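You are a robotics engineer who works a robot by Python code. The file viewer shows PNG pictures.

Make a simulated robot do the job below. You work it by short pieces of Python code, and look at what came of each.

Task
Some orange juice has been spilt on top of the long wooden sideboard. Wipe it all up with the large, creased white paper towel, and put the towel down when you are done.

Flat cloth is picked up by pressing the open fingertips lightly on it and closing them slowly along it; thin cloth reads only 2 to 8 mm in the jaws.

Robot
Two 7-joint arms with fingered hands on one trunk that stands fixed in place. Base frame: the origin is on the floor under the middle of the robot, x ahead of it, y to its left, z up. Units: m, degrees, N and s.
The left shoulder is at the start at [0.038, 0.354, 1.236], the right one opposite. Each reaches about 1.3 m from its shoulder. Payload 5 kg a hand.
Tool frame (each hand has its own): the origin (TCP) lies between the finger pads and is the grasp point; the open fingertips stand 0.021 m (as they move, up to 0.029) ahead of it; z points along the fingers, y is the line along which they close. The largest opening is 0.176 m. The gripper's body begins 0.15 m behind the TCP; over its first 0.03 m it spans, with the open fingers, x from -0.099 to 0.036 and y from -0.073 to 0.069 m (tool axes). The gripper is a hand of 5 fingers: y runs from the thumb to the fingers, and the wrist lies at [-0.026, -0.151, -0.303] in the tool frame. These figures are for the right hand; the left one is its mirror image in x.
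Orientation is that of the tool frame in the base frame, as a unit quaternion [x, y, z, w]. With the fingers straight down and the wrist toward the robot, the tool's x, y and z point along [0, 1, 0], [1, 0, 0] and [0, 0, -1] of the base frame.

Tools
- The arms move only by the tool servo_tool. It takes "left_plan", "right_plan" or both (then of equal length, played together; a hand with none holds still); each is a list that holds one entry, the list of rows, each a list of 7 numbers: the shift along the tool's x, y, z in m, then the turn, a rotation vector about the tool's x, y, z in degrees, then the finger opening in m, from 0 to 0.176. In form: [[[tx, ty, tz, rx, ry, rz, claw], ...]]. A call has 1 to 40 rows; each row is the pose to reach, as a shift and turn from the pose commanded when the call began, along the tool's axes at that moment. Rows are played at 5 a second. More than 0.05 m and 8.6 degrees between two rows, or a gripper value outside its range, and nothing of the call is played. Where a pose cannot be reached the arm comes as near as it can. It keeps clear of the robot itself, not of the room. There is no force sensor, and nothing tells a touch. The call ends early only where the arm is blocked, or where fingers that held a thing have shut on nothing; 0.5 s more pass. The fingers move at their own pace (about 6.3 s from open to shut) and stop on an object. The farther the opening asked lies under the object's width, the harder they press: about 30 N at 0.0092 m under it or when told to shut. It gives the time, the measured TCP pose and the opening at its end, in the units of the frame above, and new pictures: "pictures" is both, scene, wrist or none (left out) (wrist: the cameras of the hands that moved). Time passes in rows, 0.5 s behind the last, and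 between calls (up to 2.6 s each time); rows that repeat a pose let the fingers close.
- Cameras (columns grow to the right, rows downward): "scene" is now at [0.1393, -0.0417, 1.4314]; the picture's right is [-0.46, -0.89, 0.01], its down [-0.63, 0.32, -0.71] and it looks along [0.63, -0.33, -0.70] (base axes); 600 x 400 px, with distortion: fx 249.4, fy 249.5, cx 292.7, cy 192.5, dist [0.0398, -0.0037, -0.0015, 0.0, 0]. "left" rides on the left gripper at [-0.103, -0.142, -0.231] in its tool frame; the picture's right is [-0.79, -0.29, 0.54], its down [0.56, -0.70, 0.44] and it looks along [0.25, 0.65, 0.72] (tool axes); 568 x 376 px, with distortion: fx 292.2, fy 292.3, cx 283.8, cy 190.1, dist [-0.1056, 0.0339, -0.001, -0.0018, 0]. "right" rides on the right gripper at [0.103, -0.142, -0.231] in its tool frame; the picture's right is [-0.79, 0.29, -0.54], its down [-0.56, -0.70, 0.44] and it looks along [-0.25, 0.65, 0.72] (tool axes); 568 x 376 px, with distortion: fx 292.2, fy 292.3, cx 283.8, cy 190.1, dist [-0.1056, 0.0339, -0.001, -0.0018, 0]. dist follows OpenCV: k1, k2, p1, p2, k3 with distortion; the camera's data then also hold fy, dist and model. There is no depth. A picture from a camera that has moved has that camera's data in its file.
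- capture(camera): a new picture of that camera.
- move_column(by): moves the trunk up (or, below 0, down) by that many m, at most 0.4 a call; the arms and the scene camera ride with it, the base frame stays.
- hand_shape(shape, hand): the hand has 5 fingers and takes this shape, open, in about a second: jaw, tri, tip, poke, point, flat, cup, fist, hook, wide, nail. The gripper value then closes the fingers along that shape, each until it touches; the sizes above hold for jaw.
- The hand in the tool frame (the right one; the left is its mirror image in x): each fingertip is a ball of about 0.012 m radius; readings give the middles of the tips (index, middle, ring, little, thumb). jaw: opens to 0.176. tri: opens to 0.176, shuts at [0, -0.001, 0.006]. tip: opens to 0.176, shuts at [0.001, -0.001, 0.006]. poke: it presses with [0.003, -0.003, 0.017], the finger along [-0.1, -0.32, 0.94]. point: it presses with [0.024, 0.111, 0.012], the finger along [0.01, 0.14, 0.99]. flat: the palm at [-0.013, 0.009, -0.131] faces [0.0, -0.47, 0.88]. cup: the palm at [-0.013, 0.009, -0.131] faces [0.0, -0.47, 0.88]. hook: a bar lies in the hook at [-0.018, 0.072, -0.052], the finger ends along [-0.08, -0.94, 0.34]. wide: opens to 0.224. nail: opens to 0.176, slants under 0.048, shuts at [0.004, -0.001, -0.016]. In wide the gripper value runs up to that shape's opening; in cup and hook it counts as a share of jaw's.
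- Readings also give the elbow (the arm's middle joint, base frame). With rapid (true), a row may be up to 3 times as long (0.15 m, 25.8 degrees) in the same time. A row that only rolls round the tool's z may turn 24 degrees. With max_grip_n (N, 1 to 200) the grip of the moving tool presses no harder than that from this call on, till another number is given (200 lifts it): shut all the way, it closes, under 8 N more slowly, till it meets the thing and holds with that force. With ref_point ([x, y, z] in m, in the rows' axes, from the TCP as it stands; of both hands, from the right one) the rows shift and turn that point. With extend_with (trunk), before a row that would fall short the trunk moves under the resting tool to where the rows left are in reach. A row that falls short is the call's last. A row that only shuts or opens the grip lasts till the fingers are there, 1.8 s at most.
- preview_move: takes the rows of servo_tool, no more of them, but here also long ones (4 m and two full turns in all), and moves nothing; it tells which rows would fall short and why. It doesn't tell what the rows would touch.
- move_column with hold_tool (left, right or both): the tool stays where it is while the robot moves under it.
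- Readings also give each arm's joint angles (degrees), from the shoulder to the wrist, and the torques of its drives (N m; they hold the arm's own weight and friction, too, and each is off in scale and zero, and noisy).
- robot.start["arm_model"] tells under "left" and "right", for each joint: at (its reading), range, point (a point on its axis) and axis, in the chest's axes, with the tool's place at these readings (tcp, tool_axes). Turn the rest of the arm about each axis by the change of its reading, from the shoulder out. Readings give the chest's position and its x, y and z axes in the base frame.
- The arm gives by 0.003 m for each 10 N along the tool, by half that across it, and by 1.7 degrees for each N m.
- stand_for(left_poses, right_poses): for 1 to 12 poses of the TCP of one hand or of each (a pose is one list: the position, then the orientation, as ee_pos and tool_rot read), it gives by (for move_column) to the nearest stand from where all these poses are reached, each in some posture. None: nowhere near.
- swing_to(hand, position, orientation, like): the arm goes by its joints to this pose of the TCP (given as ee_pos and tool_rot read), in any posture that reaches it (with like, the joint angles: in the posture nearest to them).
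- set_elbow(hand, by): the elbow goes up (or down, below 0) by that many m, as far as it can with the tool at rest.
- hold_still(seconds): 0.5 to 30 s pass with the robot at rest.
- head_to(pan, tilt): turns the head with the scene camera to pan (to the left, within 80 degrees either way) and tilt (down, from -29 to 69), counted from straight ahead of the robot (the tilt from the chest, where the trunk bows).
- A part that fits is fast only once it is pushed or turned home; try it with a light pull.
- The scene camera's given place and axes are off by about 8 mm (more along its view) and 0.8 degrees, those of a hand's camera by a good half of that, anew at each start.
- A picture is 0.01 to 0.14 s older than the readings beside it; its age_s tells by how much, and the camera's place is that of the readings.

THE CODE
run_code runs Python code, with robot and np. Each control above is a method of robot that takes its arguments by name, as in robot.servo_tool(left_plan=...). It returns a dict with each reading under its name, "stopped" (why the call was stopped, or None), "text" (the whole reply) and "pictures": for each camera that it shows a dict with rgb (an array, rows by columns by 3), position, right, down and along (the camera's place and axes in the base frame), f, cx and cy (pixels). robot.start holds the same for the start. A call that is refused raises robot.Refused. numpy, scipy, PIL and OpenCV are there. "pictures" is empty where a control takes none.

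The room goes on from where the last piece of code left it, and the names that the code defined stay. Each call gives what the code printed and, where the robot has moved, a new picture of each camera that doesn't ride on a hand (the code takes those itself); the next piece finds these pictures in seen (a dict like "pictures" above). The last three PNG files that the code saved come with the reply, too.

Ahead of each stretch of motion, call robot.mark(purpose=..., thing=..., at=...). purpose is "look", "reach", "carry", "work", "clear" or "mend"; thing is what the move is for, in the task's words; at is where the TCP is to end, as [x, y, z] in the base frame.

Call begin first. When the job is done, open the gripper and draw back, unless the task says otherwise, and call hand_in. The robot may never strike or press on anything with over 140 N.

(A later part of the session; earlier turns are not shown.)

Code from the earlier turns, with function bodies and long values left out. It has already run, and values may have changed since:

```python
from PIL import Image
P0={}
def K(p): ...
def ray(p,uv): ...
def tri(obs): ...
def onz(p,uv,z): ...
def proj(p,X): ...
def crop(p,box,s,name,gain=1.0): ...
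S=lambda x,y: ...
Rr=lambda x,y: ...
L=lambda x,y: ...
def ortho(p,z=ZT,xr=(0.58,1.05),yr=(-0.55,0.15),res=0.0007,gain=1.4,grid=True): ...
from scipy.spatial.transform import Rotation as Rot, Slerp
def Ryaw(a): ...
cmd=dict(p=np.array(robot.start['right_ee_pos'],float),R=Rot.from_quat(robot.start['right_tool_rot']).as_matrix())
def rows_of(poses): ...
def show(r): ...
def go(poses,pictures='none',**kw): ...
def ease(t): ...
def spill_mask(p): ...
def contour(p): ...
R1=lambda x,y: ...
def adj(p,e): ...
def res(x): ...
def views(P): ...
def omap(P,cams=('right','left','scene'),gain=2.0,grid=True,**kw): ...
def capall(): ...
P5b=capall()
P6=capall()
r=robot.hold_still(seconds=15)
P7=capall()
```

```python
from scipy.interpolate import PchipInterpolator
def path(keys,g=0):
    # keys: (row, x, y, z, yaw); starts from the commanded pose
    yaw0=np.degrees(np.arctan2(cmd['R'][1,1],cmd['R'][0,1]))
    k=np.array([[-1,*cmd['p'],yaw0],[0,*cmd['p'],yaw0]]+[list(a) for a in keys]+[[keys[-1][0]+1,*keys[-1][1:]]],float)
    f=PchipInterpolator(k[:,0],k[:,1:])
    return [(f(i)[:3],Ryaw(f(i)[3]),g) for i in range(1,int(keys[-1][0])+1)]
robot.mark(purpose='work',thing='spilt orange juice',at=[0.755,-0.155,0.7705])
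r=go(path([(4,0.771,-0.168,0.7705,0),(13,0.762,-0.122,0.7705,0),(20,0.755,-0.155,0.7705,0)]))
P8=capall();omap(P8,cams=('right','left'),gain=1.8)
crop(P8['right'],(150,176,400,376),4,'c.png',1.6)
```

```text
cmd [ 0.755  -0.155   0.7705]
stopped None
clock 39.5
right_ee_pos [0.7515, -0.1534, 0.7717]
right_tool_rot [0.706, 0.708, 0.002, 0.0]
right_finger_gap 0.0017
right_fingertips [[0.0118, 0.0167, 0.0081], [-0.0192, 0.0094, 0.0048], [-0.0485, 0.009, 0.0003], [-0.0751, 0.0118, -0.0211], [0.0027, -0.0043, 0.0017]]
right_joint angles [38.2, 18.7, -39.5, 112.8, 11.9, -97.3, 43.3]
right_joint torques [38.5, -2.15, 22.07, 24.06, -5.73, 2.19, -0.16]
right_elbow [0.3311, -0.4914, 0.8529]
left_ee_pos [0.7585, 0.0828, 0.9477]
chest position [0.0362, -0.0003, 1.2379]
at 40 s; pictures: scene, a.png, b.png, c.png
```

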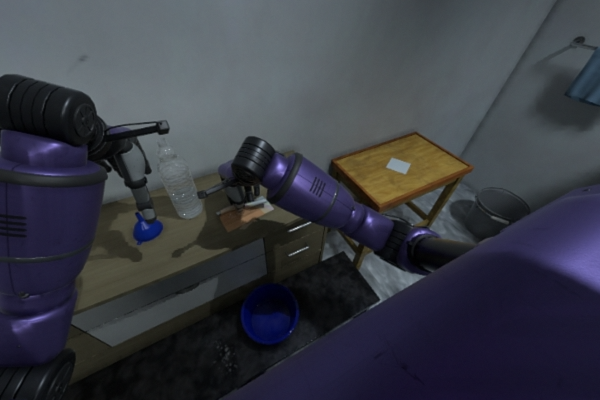

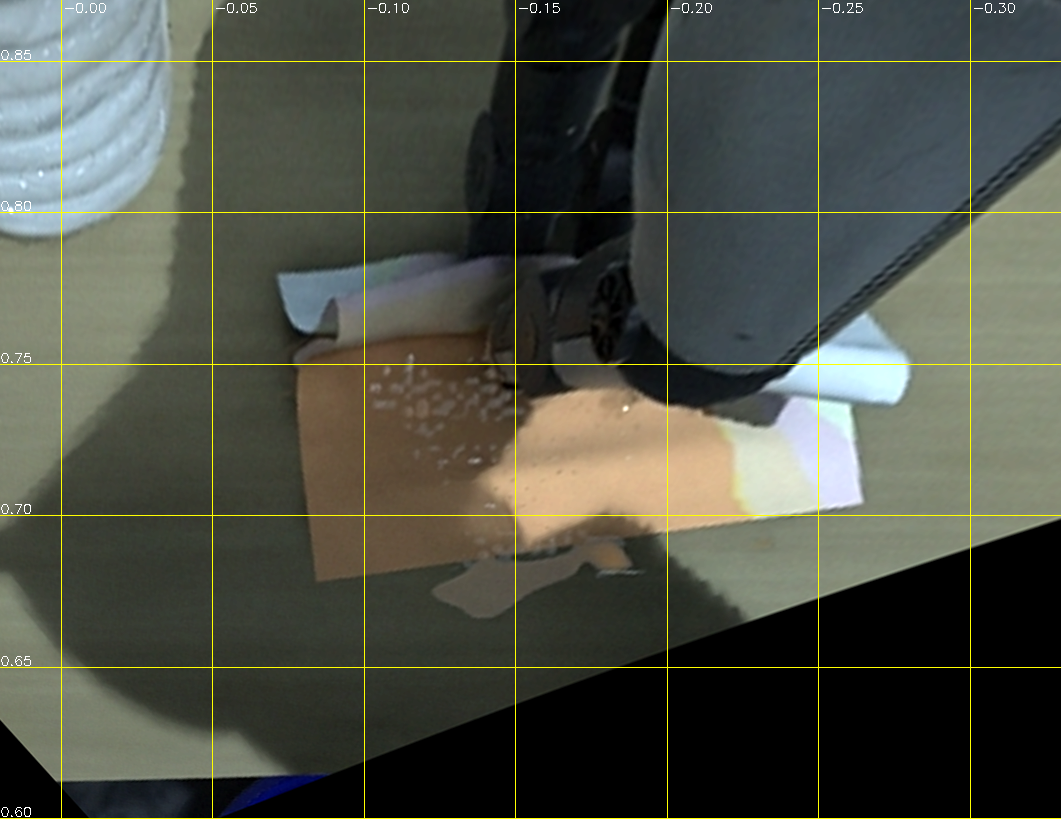

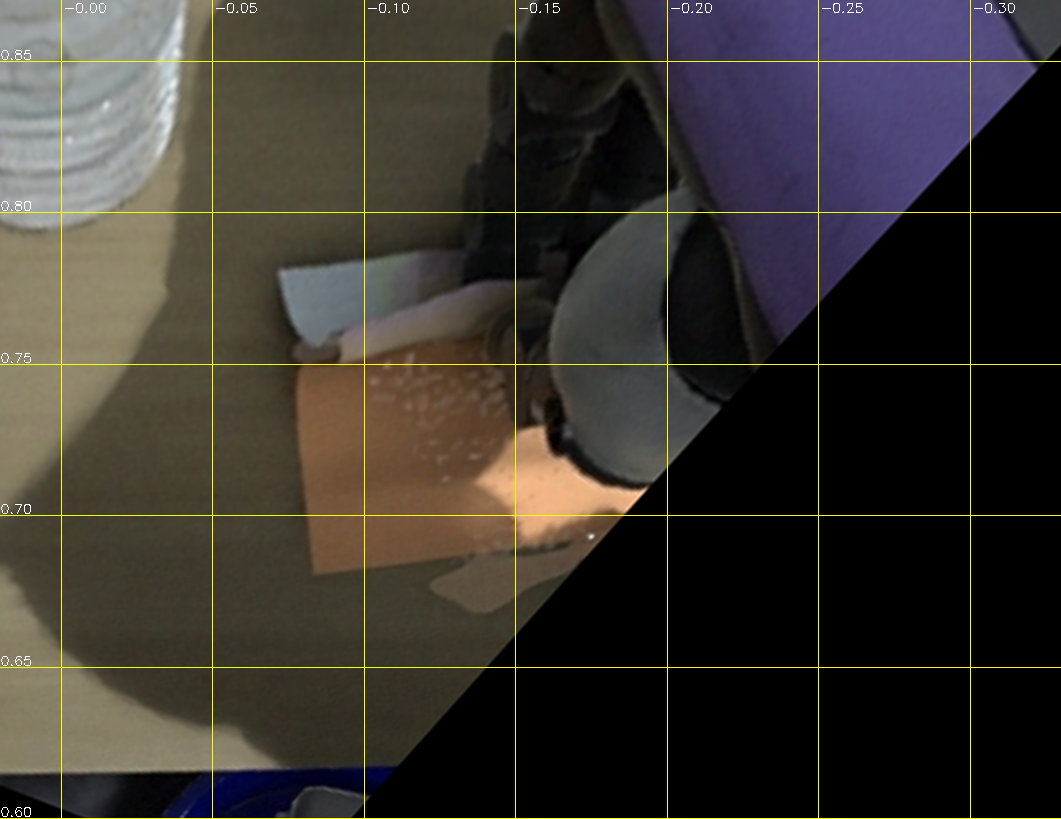

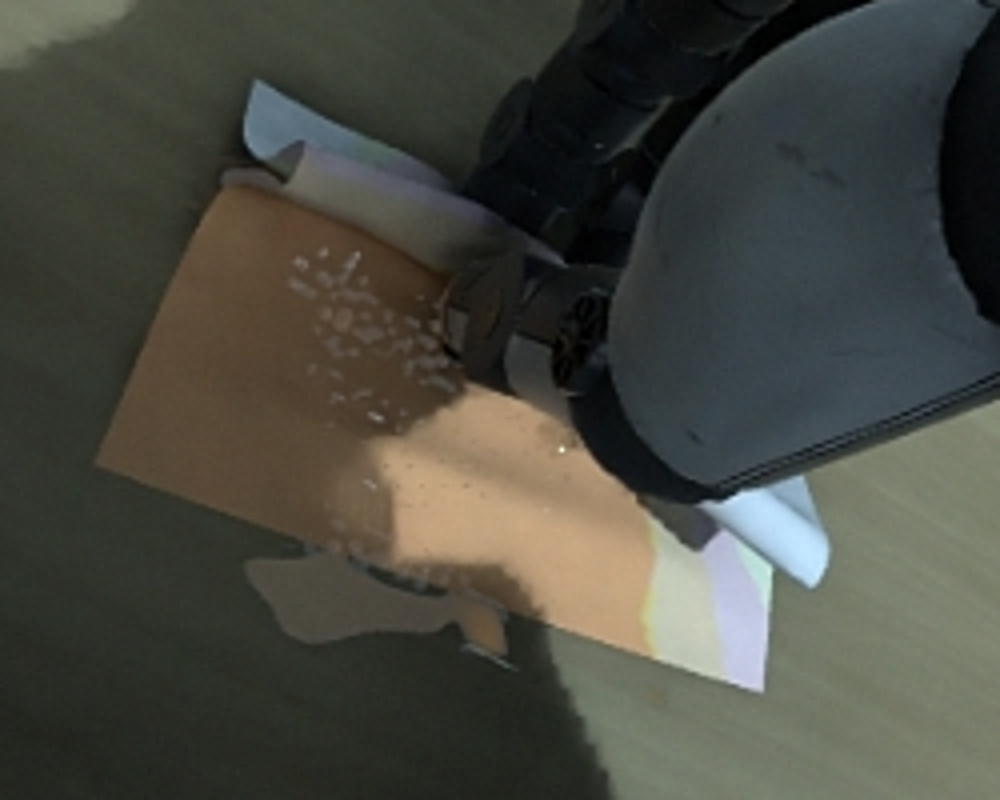

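```python
robot.mark(purpose='work',thing='spilt orange juice',at=[0.705,-0.155,0.7705])
r=go(path([(8,0.743,-0.115,0.7705,0),(16,0.731,-0.160,0.7705,0),(25,0.718,-0.105,0.7705,0),(33,0.705,-0.155,0.7705,0)]))
P9=capall();omap(P9,cams=('right','left'),gain=1.8)
crop(P9['right'],(130,140,400,376),4,'c.png',1.6)
```

```text
cmd [ 0.705  -0.155   0.7705]
stopped None
clock 46.5
right_ee_pos [0.7034, -0.155, 0.7716]
right_tool_rot [0.706, 0.708, 0.002, 0.0]
right_finger_gap 0.0017
right_fingertips [[0.0118, 0.0167, 0.0081], [-0.0192, 0.0094, 0.0048], [-0.0485, 0.009, 0.0003], [-0.0751, 0.0118, -0.0211], [0.0027, -0.0043, 0.0017]]
right_joint angles [35.1, 20.1, -40.2, 119.3, 10.8, -100.3, 45.2]
right_joint torques [36.1, -1.88, 21.73, 23.34, -6.17, 2.08, -0.26]
right_elbow [0.3069, -0.5032, 0.8409]
left_ee_pos [0.7583, 0.0828, 0.9478]
chest position [0.036, -0.0002, 1.238]
at 47 s; pictures: scene, a.png, b.png, c.png
```

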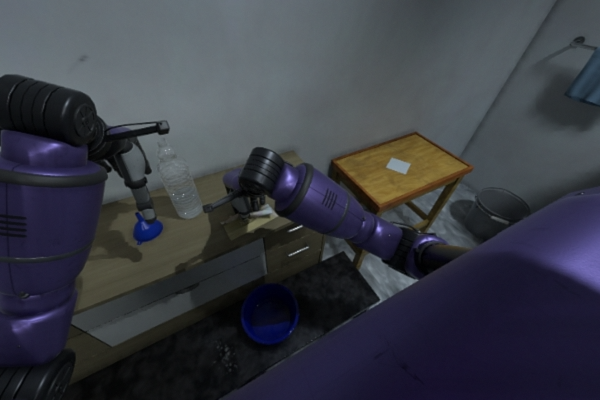

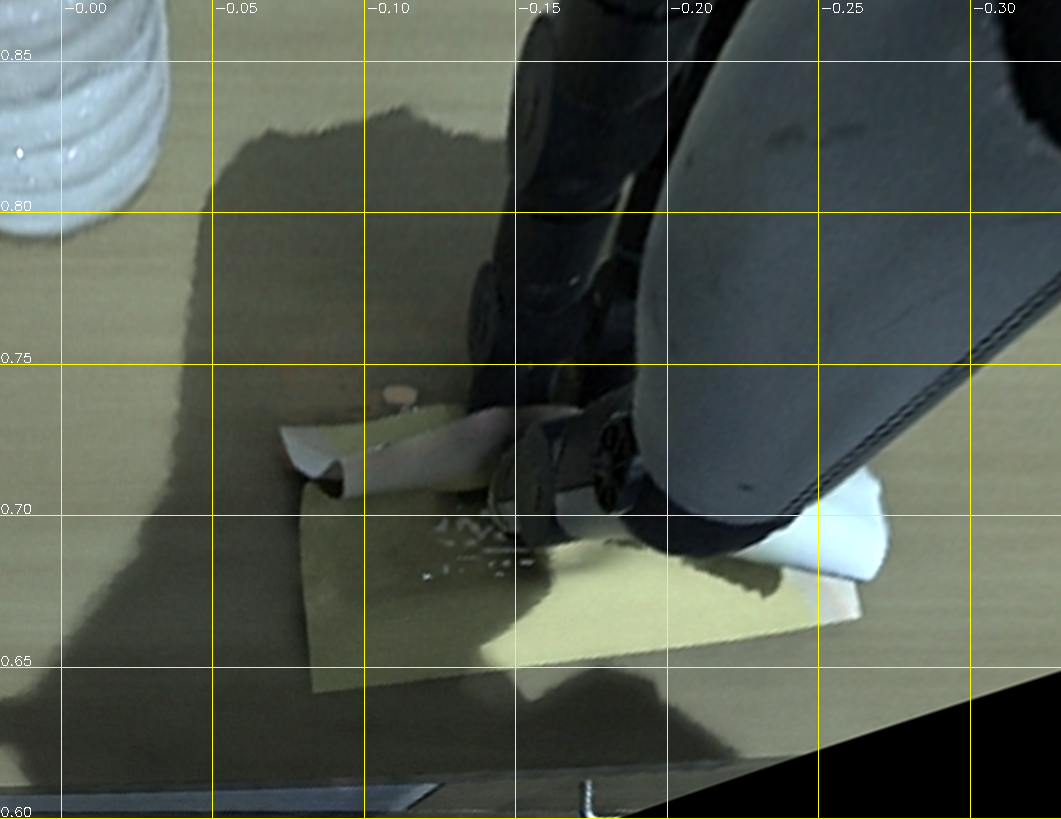

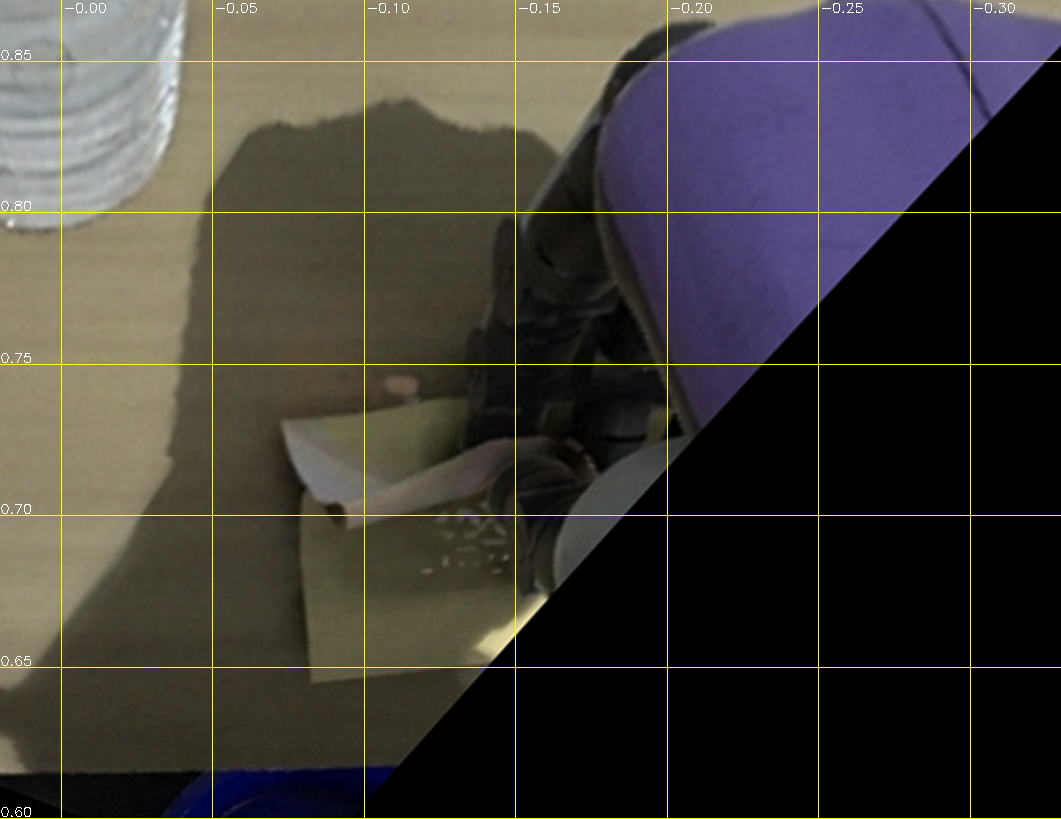

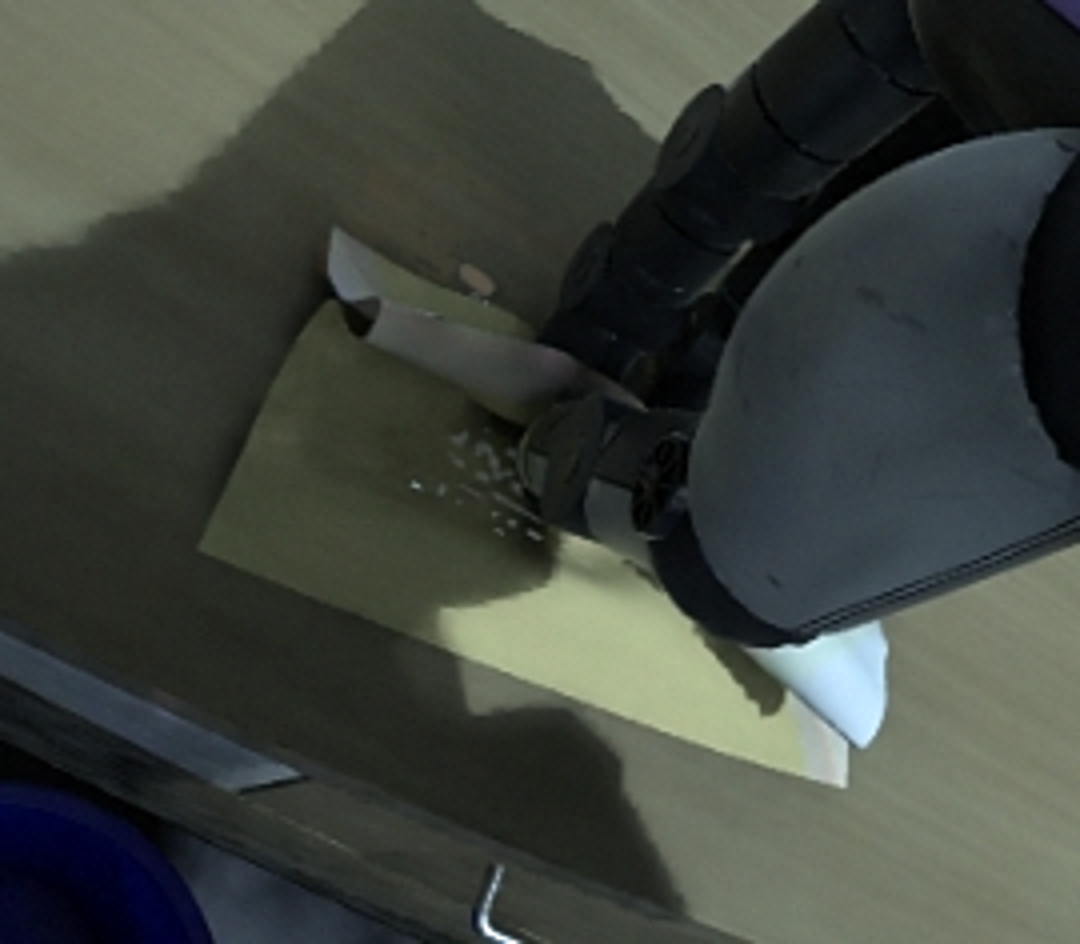

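```python
robot.mark(purpose='work',thing='spilt orange juice',at=[0.785,-0.135,0.7705])
r=go(path([(8,0.706,-0.105,0.7705,0),(17,0.722,-0.165,0.7705,0),(26,0.742,-0.110,0.7705,0),(34,0.764,-0.165,0.7705,0),(40,0.785,-0.135,0.7705,0)]))
P10=capall();omap(P10,cams=('right','left'),gain=2.2)
crop(P10['right'],(130,140,400,376),4,'c.png',1.8)
```

```text
cmd [ 0.785  -0.135   0.7705]
stopped None
clock 55.0
right_ee_pos [0.7842, -0.1351, 0.7718]
right_tool_rot [0.706, 0.708, 0.0, 0.001]
right_finger_gap 0.0017
right_fingertips [[0.0118, 0.0167, 0.0081], [-0.0192, 0.0094, 0.0048], [-0.0485, 0.009, 0.0003], [-0.0751, 0.0118, -0.0211], [0.0018, -0.0052, 0.0022]]
right_joint angles [40.9, 15.8, -40.1, 107.3, 11.3, -96.0, 42.4]
right_joint torques [40.63, -4.42, 21.59, 25.1, -5.17, 2.8, 0.05]
right_elbow [0.351, -0.4672, 0.8633]
left_ee_pos [0.7583, 0.0828, 0.9479]
chest position [0.036, -0.0003, 1.2378]
at 55 s; pictures: scene, a.png, b.png, c.png
```

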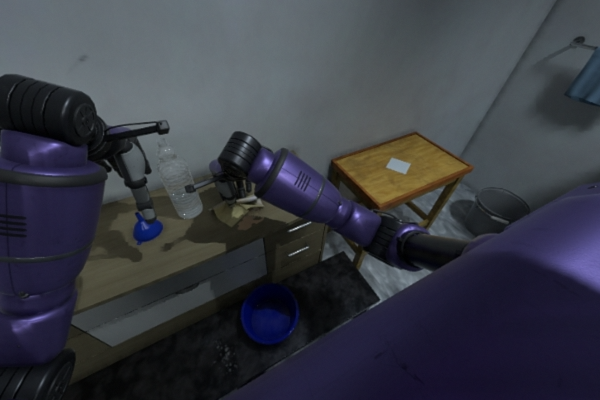

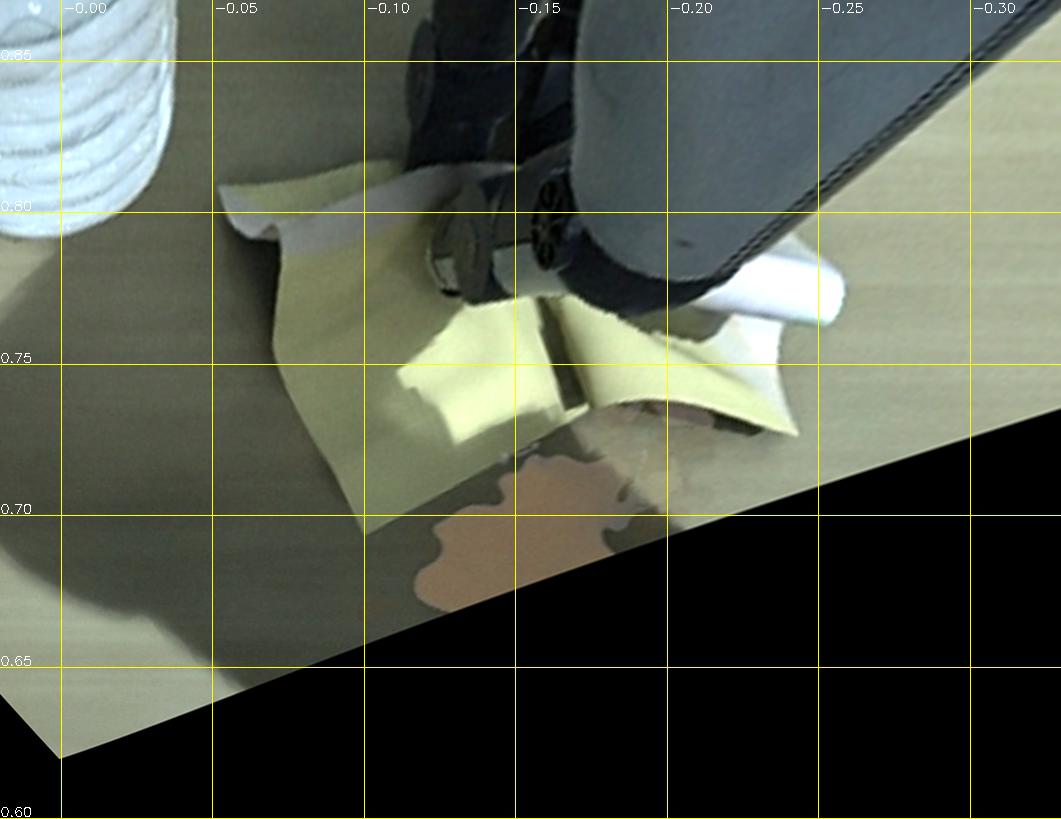

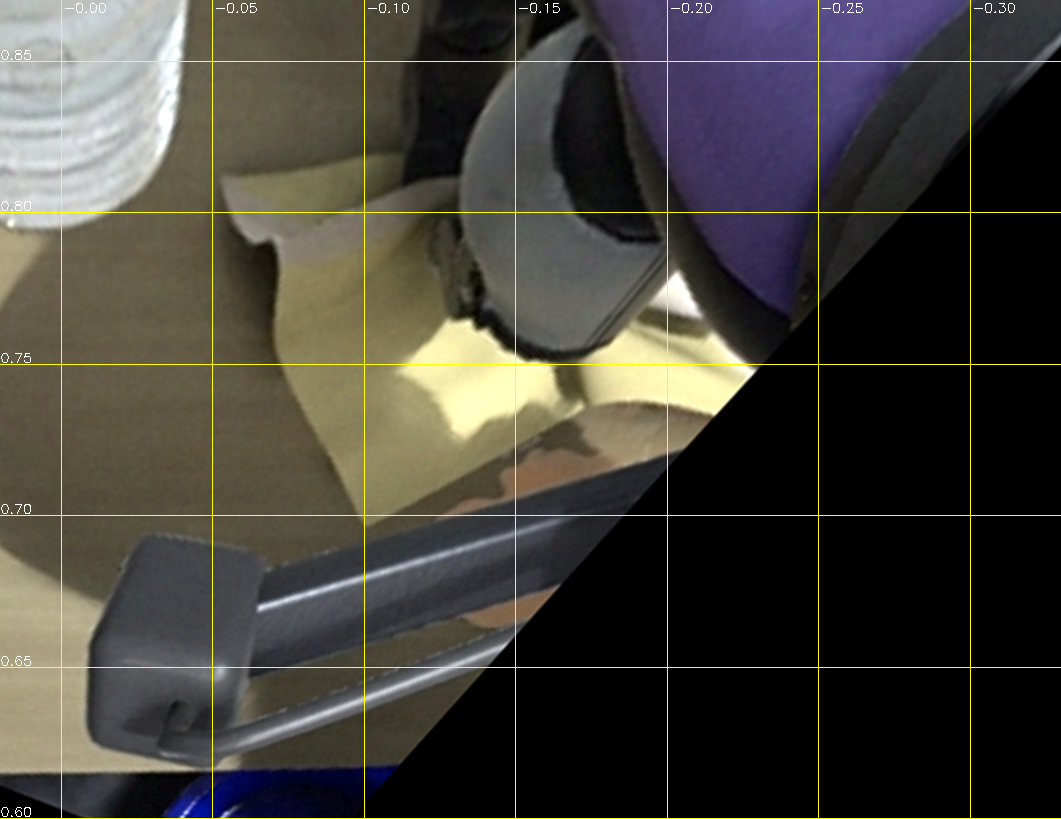

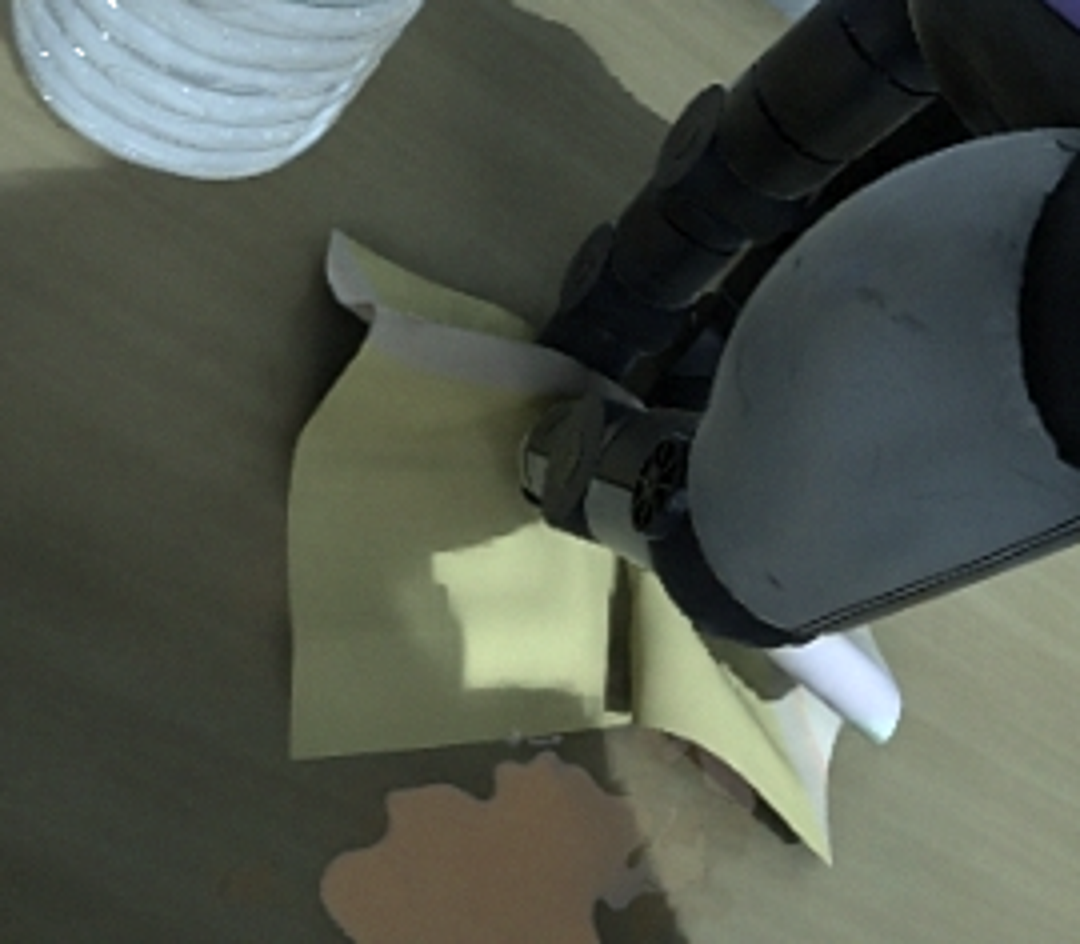

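```python
def Rt(yaw,tilt=0): return Ryaw(yaw)@Rot.from_euler('y',tilt,degrees=True).as_matrix()
print('right end height change',(Rt(0,9)@np.array([-0.1,0,0]))[2])
cmd['yt']=(0,0)
def path(keys,g=0):
    s=[*cmd['p'],*cmd['yt']]
    k=np.array([[-1,*s],[0,*s]]+[list(a) for a in keys]+[[keys[-1][0]+1,*keys[-1][1:]]],float)
    f=PchipInterpolator(k[:,0],k[:,1:]); cmd['yt_next']=tuple(keys[-1][4:6])
    return [(f(i)[:3],Rt(*f(i)[3:5]),g) for i in range(1,int(keys[-1][0])+1)]
def run(keys,g=0,**kw):
    r=go(path(keys,g),**kw); cmd['yt']=cmd['yt_next']; return r
robot.mark(purpose='work',thing='spilt orange juice',at=[0.76,-0.135,0.87])
r=run([(4,0.78,-0.137,0.815,0,0),(9,0.76,-0.135,0.87,0,0)])
P11=capall()
crop(P11['right'],(100,120,420,376),4,'a.png',1.8)
crop(P11['scene'],(170,130,340,250),6,'b.png',1.6)
crop(P11['left'],(300,76,568,376),3,'c.png',1.8)
```

```text
right end height change -0.01564344650402309
cmd [ 0.76  -0.135  0.87 ]
stopped None
clock 57.0
right_ee_pos [0.7577, -0.1338, 0.8688]
right_tool_rot [0.706, 0.708, 0.001, 0.001]
right_finger_gap 0.0017
right_fingertips [[0.0118, 0.0167, 0.0081], [-0.0192, 0.0094, 0.0048], [-0.0485, 0.009, 0.0003], [-0.0751, 0.0118, -0.0211], [0.0027, -0.0052, 0.0023]]
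right_joint angles [46.0, 14.5, -37.9, 113.7, 14.4, -107.1, 42.5]
right_joint torques [42.13, -4.3, 22.23, 22.62, -5.64, 2.71, 0.0]
right_elbow [0.3906, -0.4577, 0.8918]
left_ee_pos [0.7584, 0.0828, 0.9478]
chest position [0.0361, -0.0002, 1.2384]
at 57 s; pictures: scene, a.png, b.png, c.png
```

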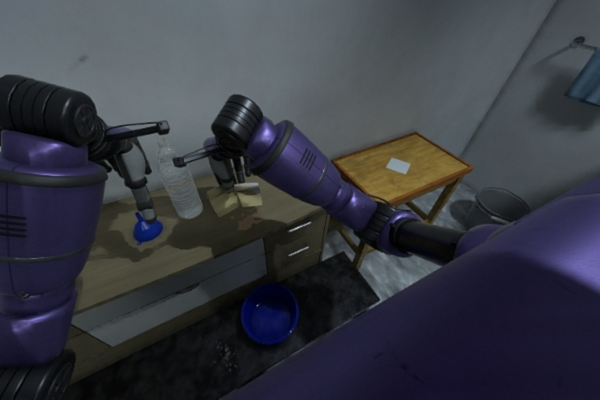

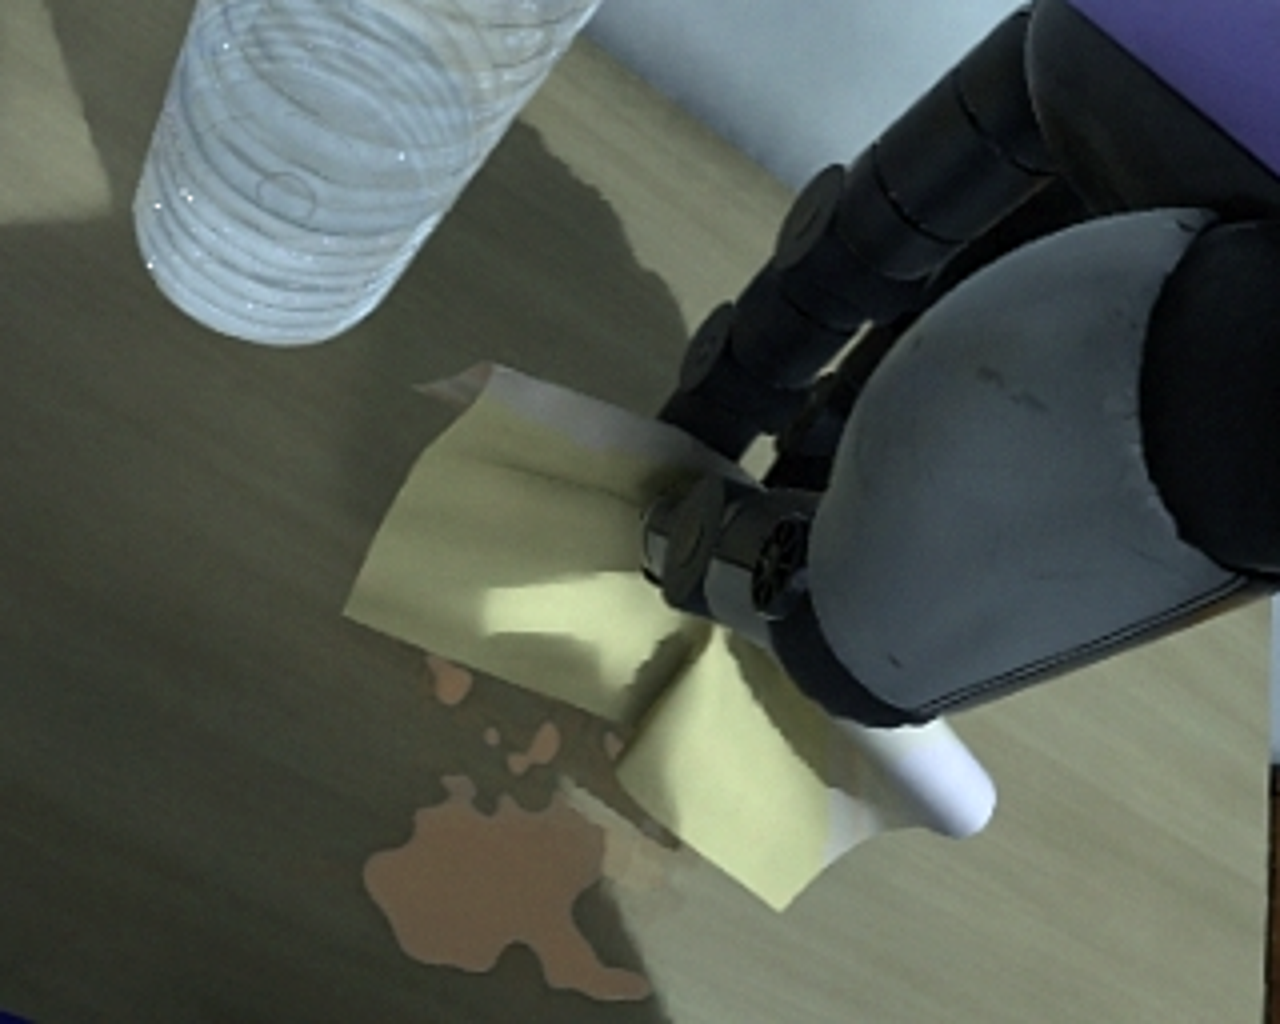

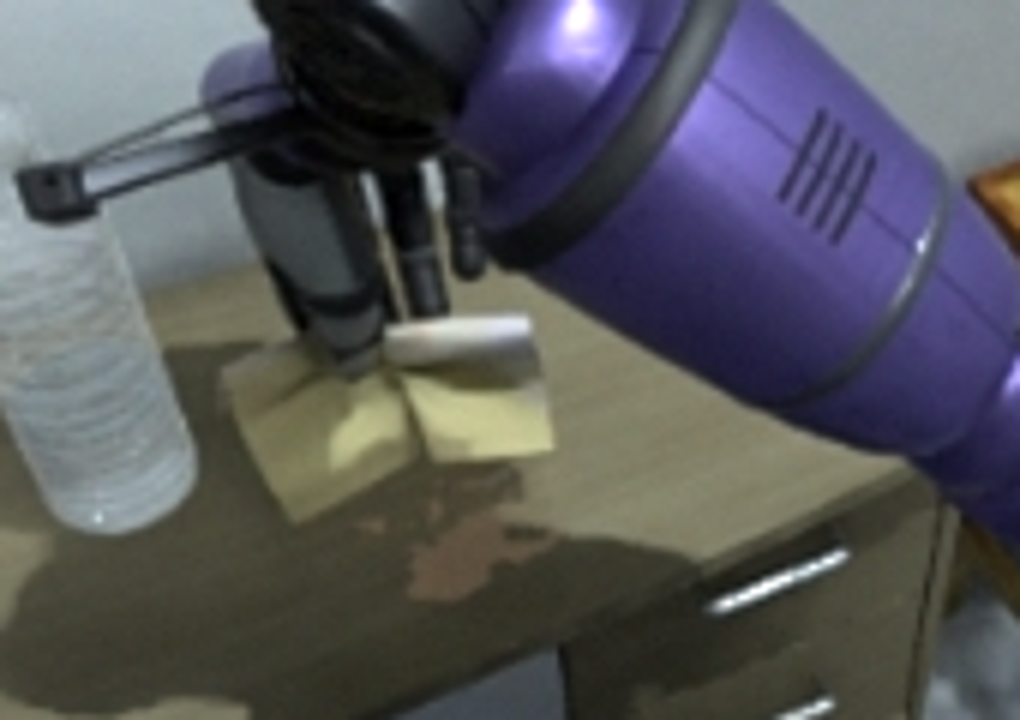

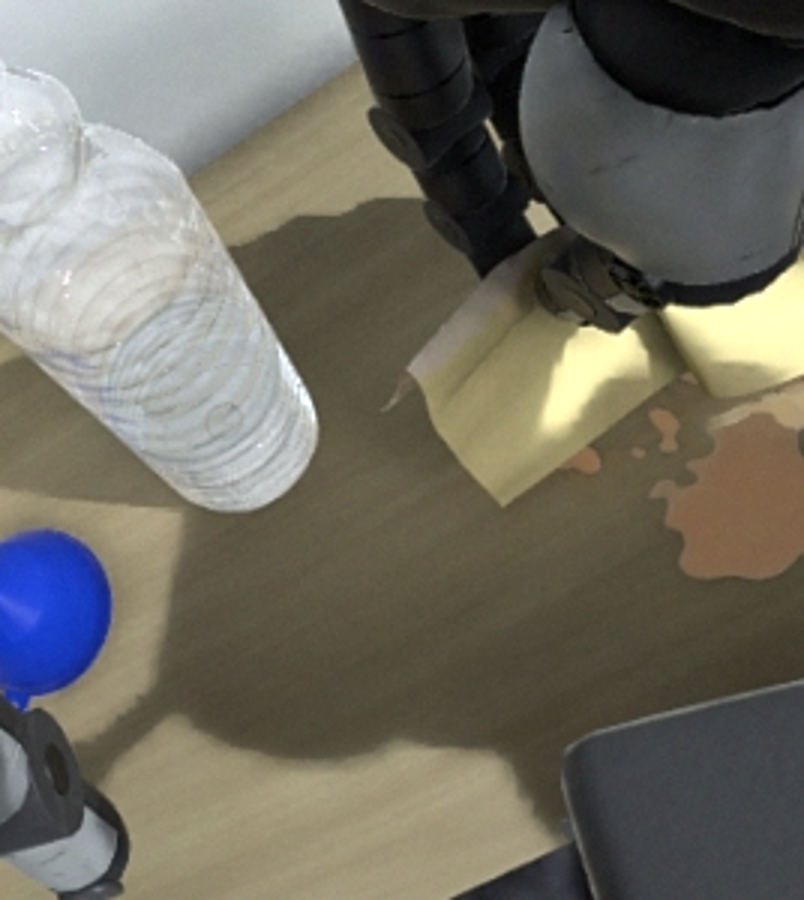

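```python
omap(P11,gain=2.2)
def col(p,xy,w=2):
    u,v=np.round(proj(p,[*xy,0.75])[0]).astype(int); return p['rgb'][v-w:v+w+1,u-w:u+w+1].reshape(-1,3).mean(0).round(0)
print('orig',col(P0['left'],(0.73,-0.15)),col(P0['left'],(0.67,-0.15)),col(P0['left'],(0.68,0.1)))
for n,P,xy in [('5b',P5b,(0.682,-0.145)),('6',P6,(0.682,-0.145)),('7',P7,(0.682,-0.145)),('8',P8,(0.678,-0.14)),('11',P11,(0.69,-0.145))]:
    print(n,col(P['left'],xy),col(P['left'],(0.69,-0.06)),col(P['left'],(0.98,-0.2)))
```

```text
orig [80. 57. 35.] [87. 83. 68.] [73. 69. 54.]
5b [60. 45. 32.] [35. 32. 25.] [70. 66. 53.]
6 [58. 43. 30.] [33. 31. 24.] [68. 63. 51.]
7 [52. 41. 32.] [35. 32. 25.] [69. 65. 53.]
8 [51. 44. 35.] [36. 33. 25.] [73. 69. 55.]
11 [71. 56. 40.] [46. 42. 33.] [15. 15. 15.]
at 57 s; pictures: a.png, b.png, c.png
```

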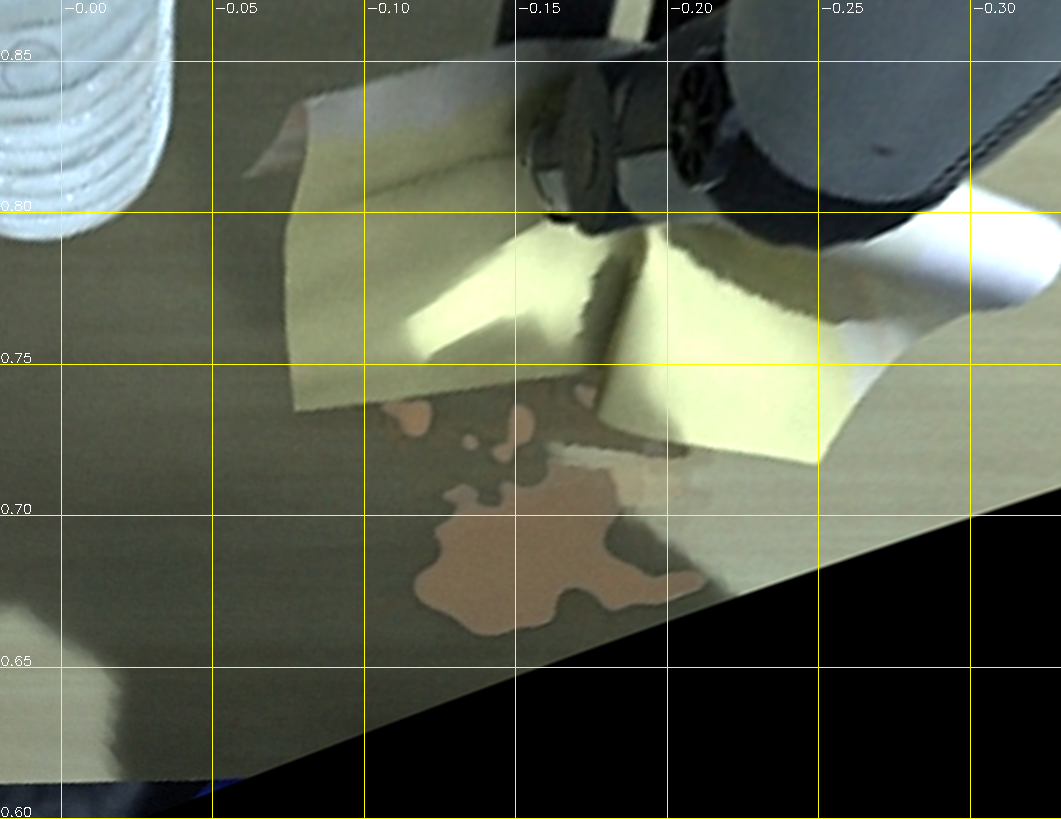

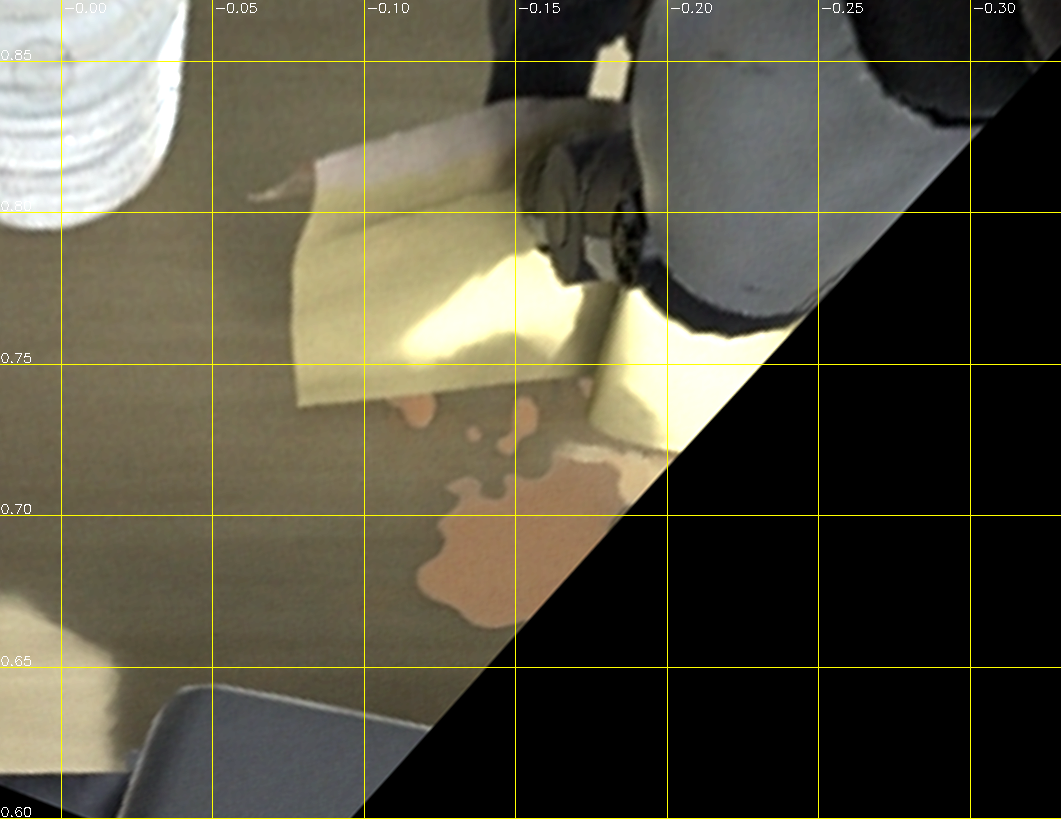

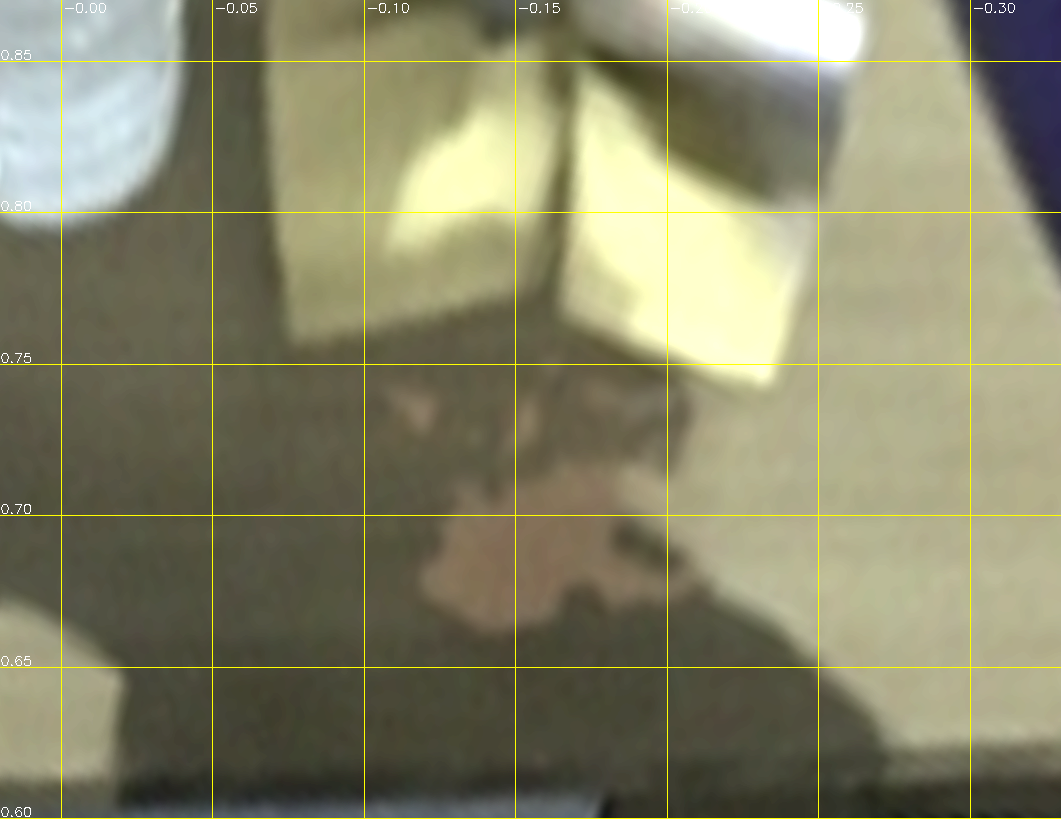

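```python
for yaw in [120,140,155,170]:
    ps=[([0.73,-0.22,0.87],Rt(yaw/2,0),0),([0.73,-0.25,0.86],Rt(yaw,5),0),([0.67,-0.24,0.771],Rt(yaw,12),0),([0.67,-0.18,0.771],Rt(yaw,12),0),([0.76,-0.2,0.771],Rt(yaw,12),0),([0.76,-0.28,0.771],Rt(yaw,12),0)]
    pv=robot.preview_move(right_plan=[rows_of(ps)]);print(yaw,pv['text'])
```

```text
120 every row is in reach
right fingertips at the last pose, as now bent (base frame): [[0.738, -0.271, 0.767], [0.769, -0.263, 0.763], [0.795, -0.248, 0.762], [0.82, -0.23, 0.777], [0.758, -0.285, 0.771]]
140 every row is in reach
right fingertips at the last pose, as now bent (base frame): [[0.737, -0.279, 0.767], [0.763, -0.26, 0.763], [0.782, -0.238, 0.762], [0.799, -0.212, 0.777], [0.76, -0.285, 0.771]]
155 every row is in reach
right fingertips at the last pose, as now bent (base frame): [[0.737, -0.284, 0.767], [0.758, -0.26, 0.763], [0.77, -0.233, 0.762], [0.78, -0.204, 0.777], [0.762, -0.285, 0.771]]
170 every row is in reach
right fingertips at the last pose, as now bent (base frame): [[0.74, -0.29, 0.767], [0.753, -0.261, 0.763], [0.758, -0.232, 0.762], [0.76, -0.201, 0.777], [0.763, -0.284, 0.771]]
at 57 s; pictures: scene
```

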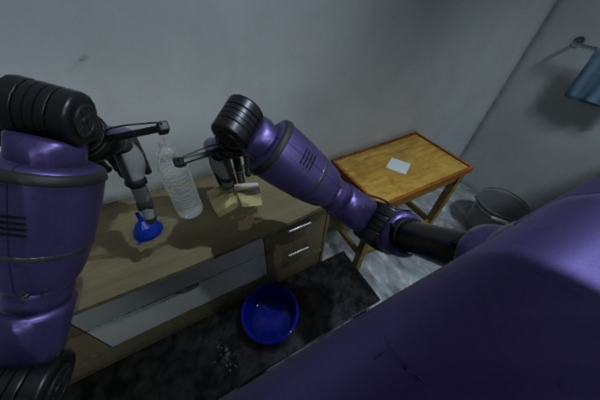

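```python
robot.mark(purpose='work',thing='spilt orange juice',at=[0.735,-0.235,0.865])
keys=[(3,0.756,-0.15,0.872,12,0),(8,0.745,-0.205,0.875,50,0),(14,0.737,-0.235,0.875,96,3),(21,0.735,-0.235,0.872,148,10),(24,0.735,-0.235,0.865,160,12)]
ps=path(keys)
print(max(np.degrees(Rot.from_matrix(a[1].T@b[1]).magnitude()) for a,b in zip(ps,ps[1:])))
pv=robot.preview_move(right_plan=[rows_of(ps)]);print(pv['text'])
if pv['text'].startswith('every row'):
    r=run(keys)
    P12=capall()
    crop(P12['right'],(0,0,568,376),2,'a.png',1.6)
    crop(P12['scene'],(150,60,400,260),4,'b.png',1.6)
    crop(P12['left'],(300,76,568,376),3,'c.png',1.6)
```

```text
8.399616242792439
every row is in reach
right fingertips at the last pose, as now bent (base frame): [[0.713, -0.241, 0.861], [0.731, -0.215, 0.857], [0.741, -0.187, 0.856], [0.749, -0.157, 0.871], [0.737, -0.239, 0.865]]
cmd [ 0.735 -0.235  0.865]
stopped None
clock 62.6
right_ee_pos [0.7347, -0.2338, 0.8666]
right_tool_rot [-0.57, 0.815, -0.061, -0.085]
right_finger_gap 0.0017
right_fingertips [[0.0115, 0.0156, 0.0078], [-0.0202, 0.0081, 0.005], [-0.0485, 0.009, 0.0003], [-0.0751, 0.0118, -0.0211], [0.0015, -0.0041, 0.0022]]
right_joint angles [88.8, 18.9, -88.0, 60.6, 114.0, -113.1, -108.9]
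right_joint torques [51.51, -0.5, 29.06, 5.5, 4.83, -2.18, -0.09]
right_elbow [0.5232, -0.48, 1.1899]
left_ee_pos [0.7583, 0.0828, 0.948]
chest position [0.0362, -0.0003, 1.2381]
at 63 s; pictures: scene, a.png, b.png, c.png
```

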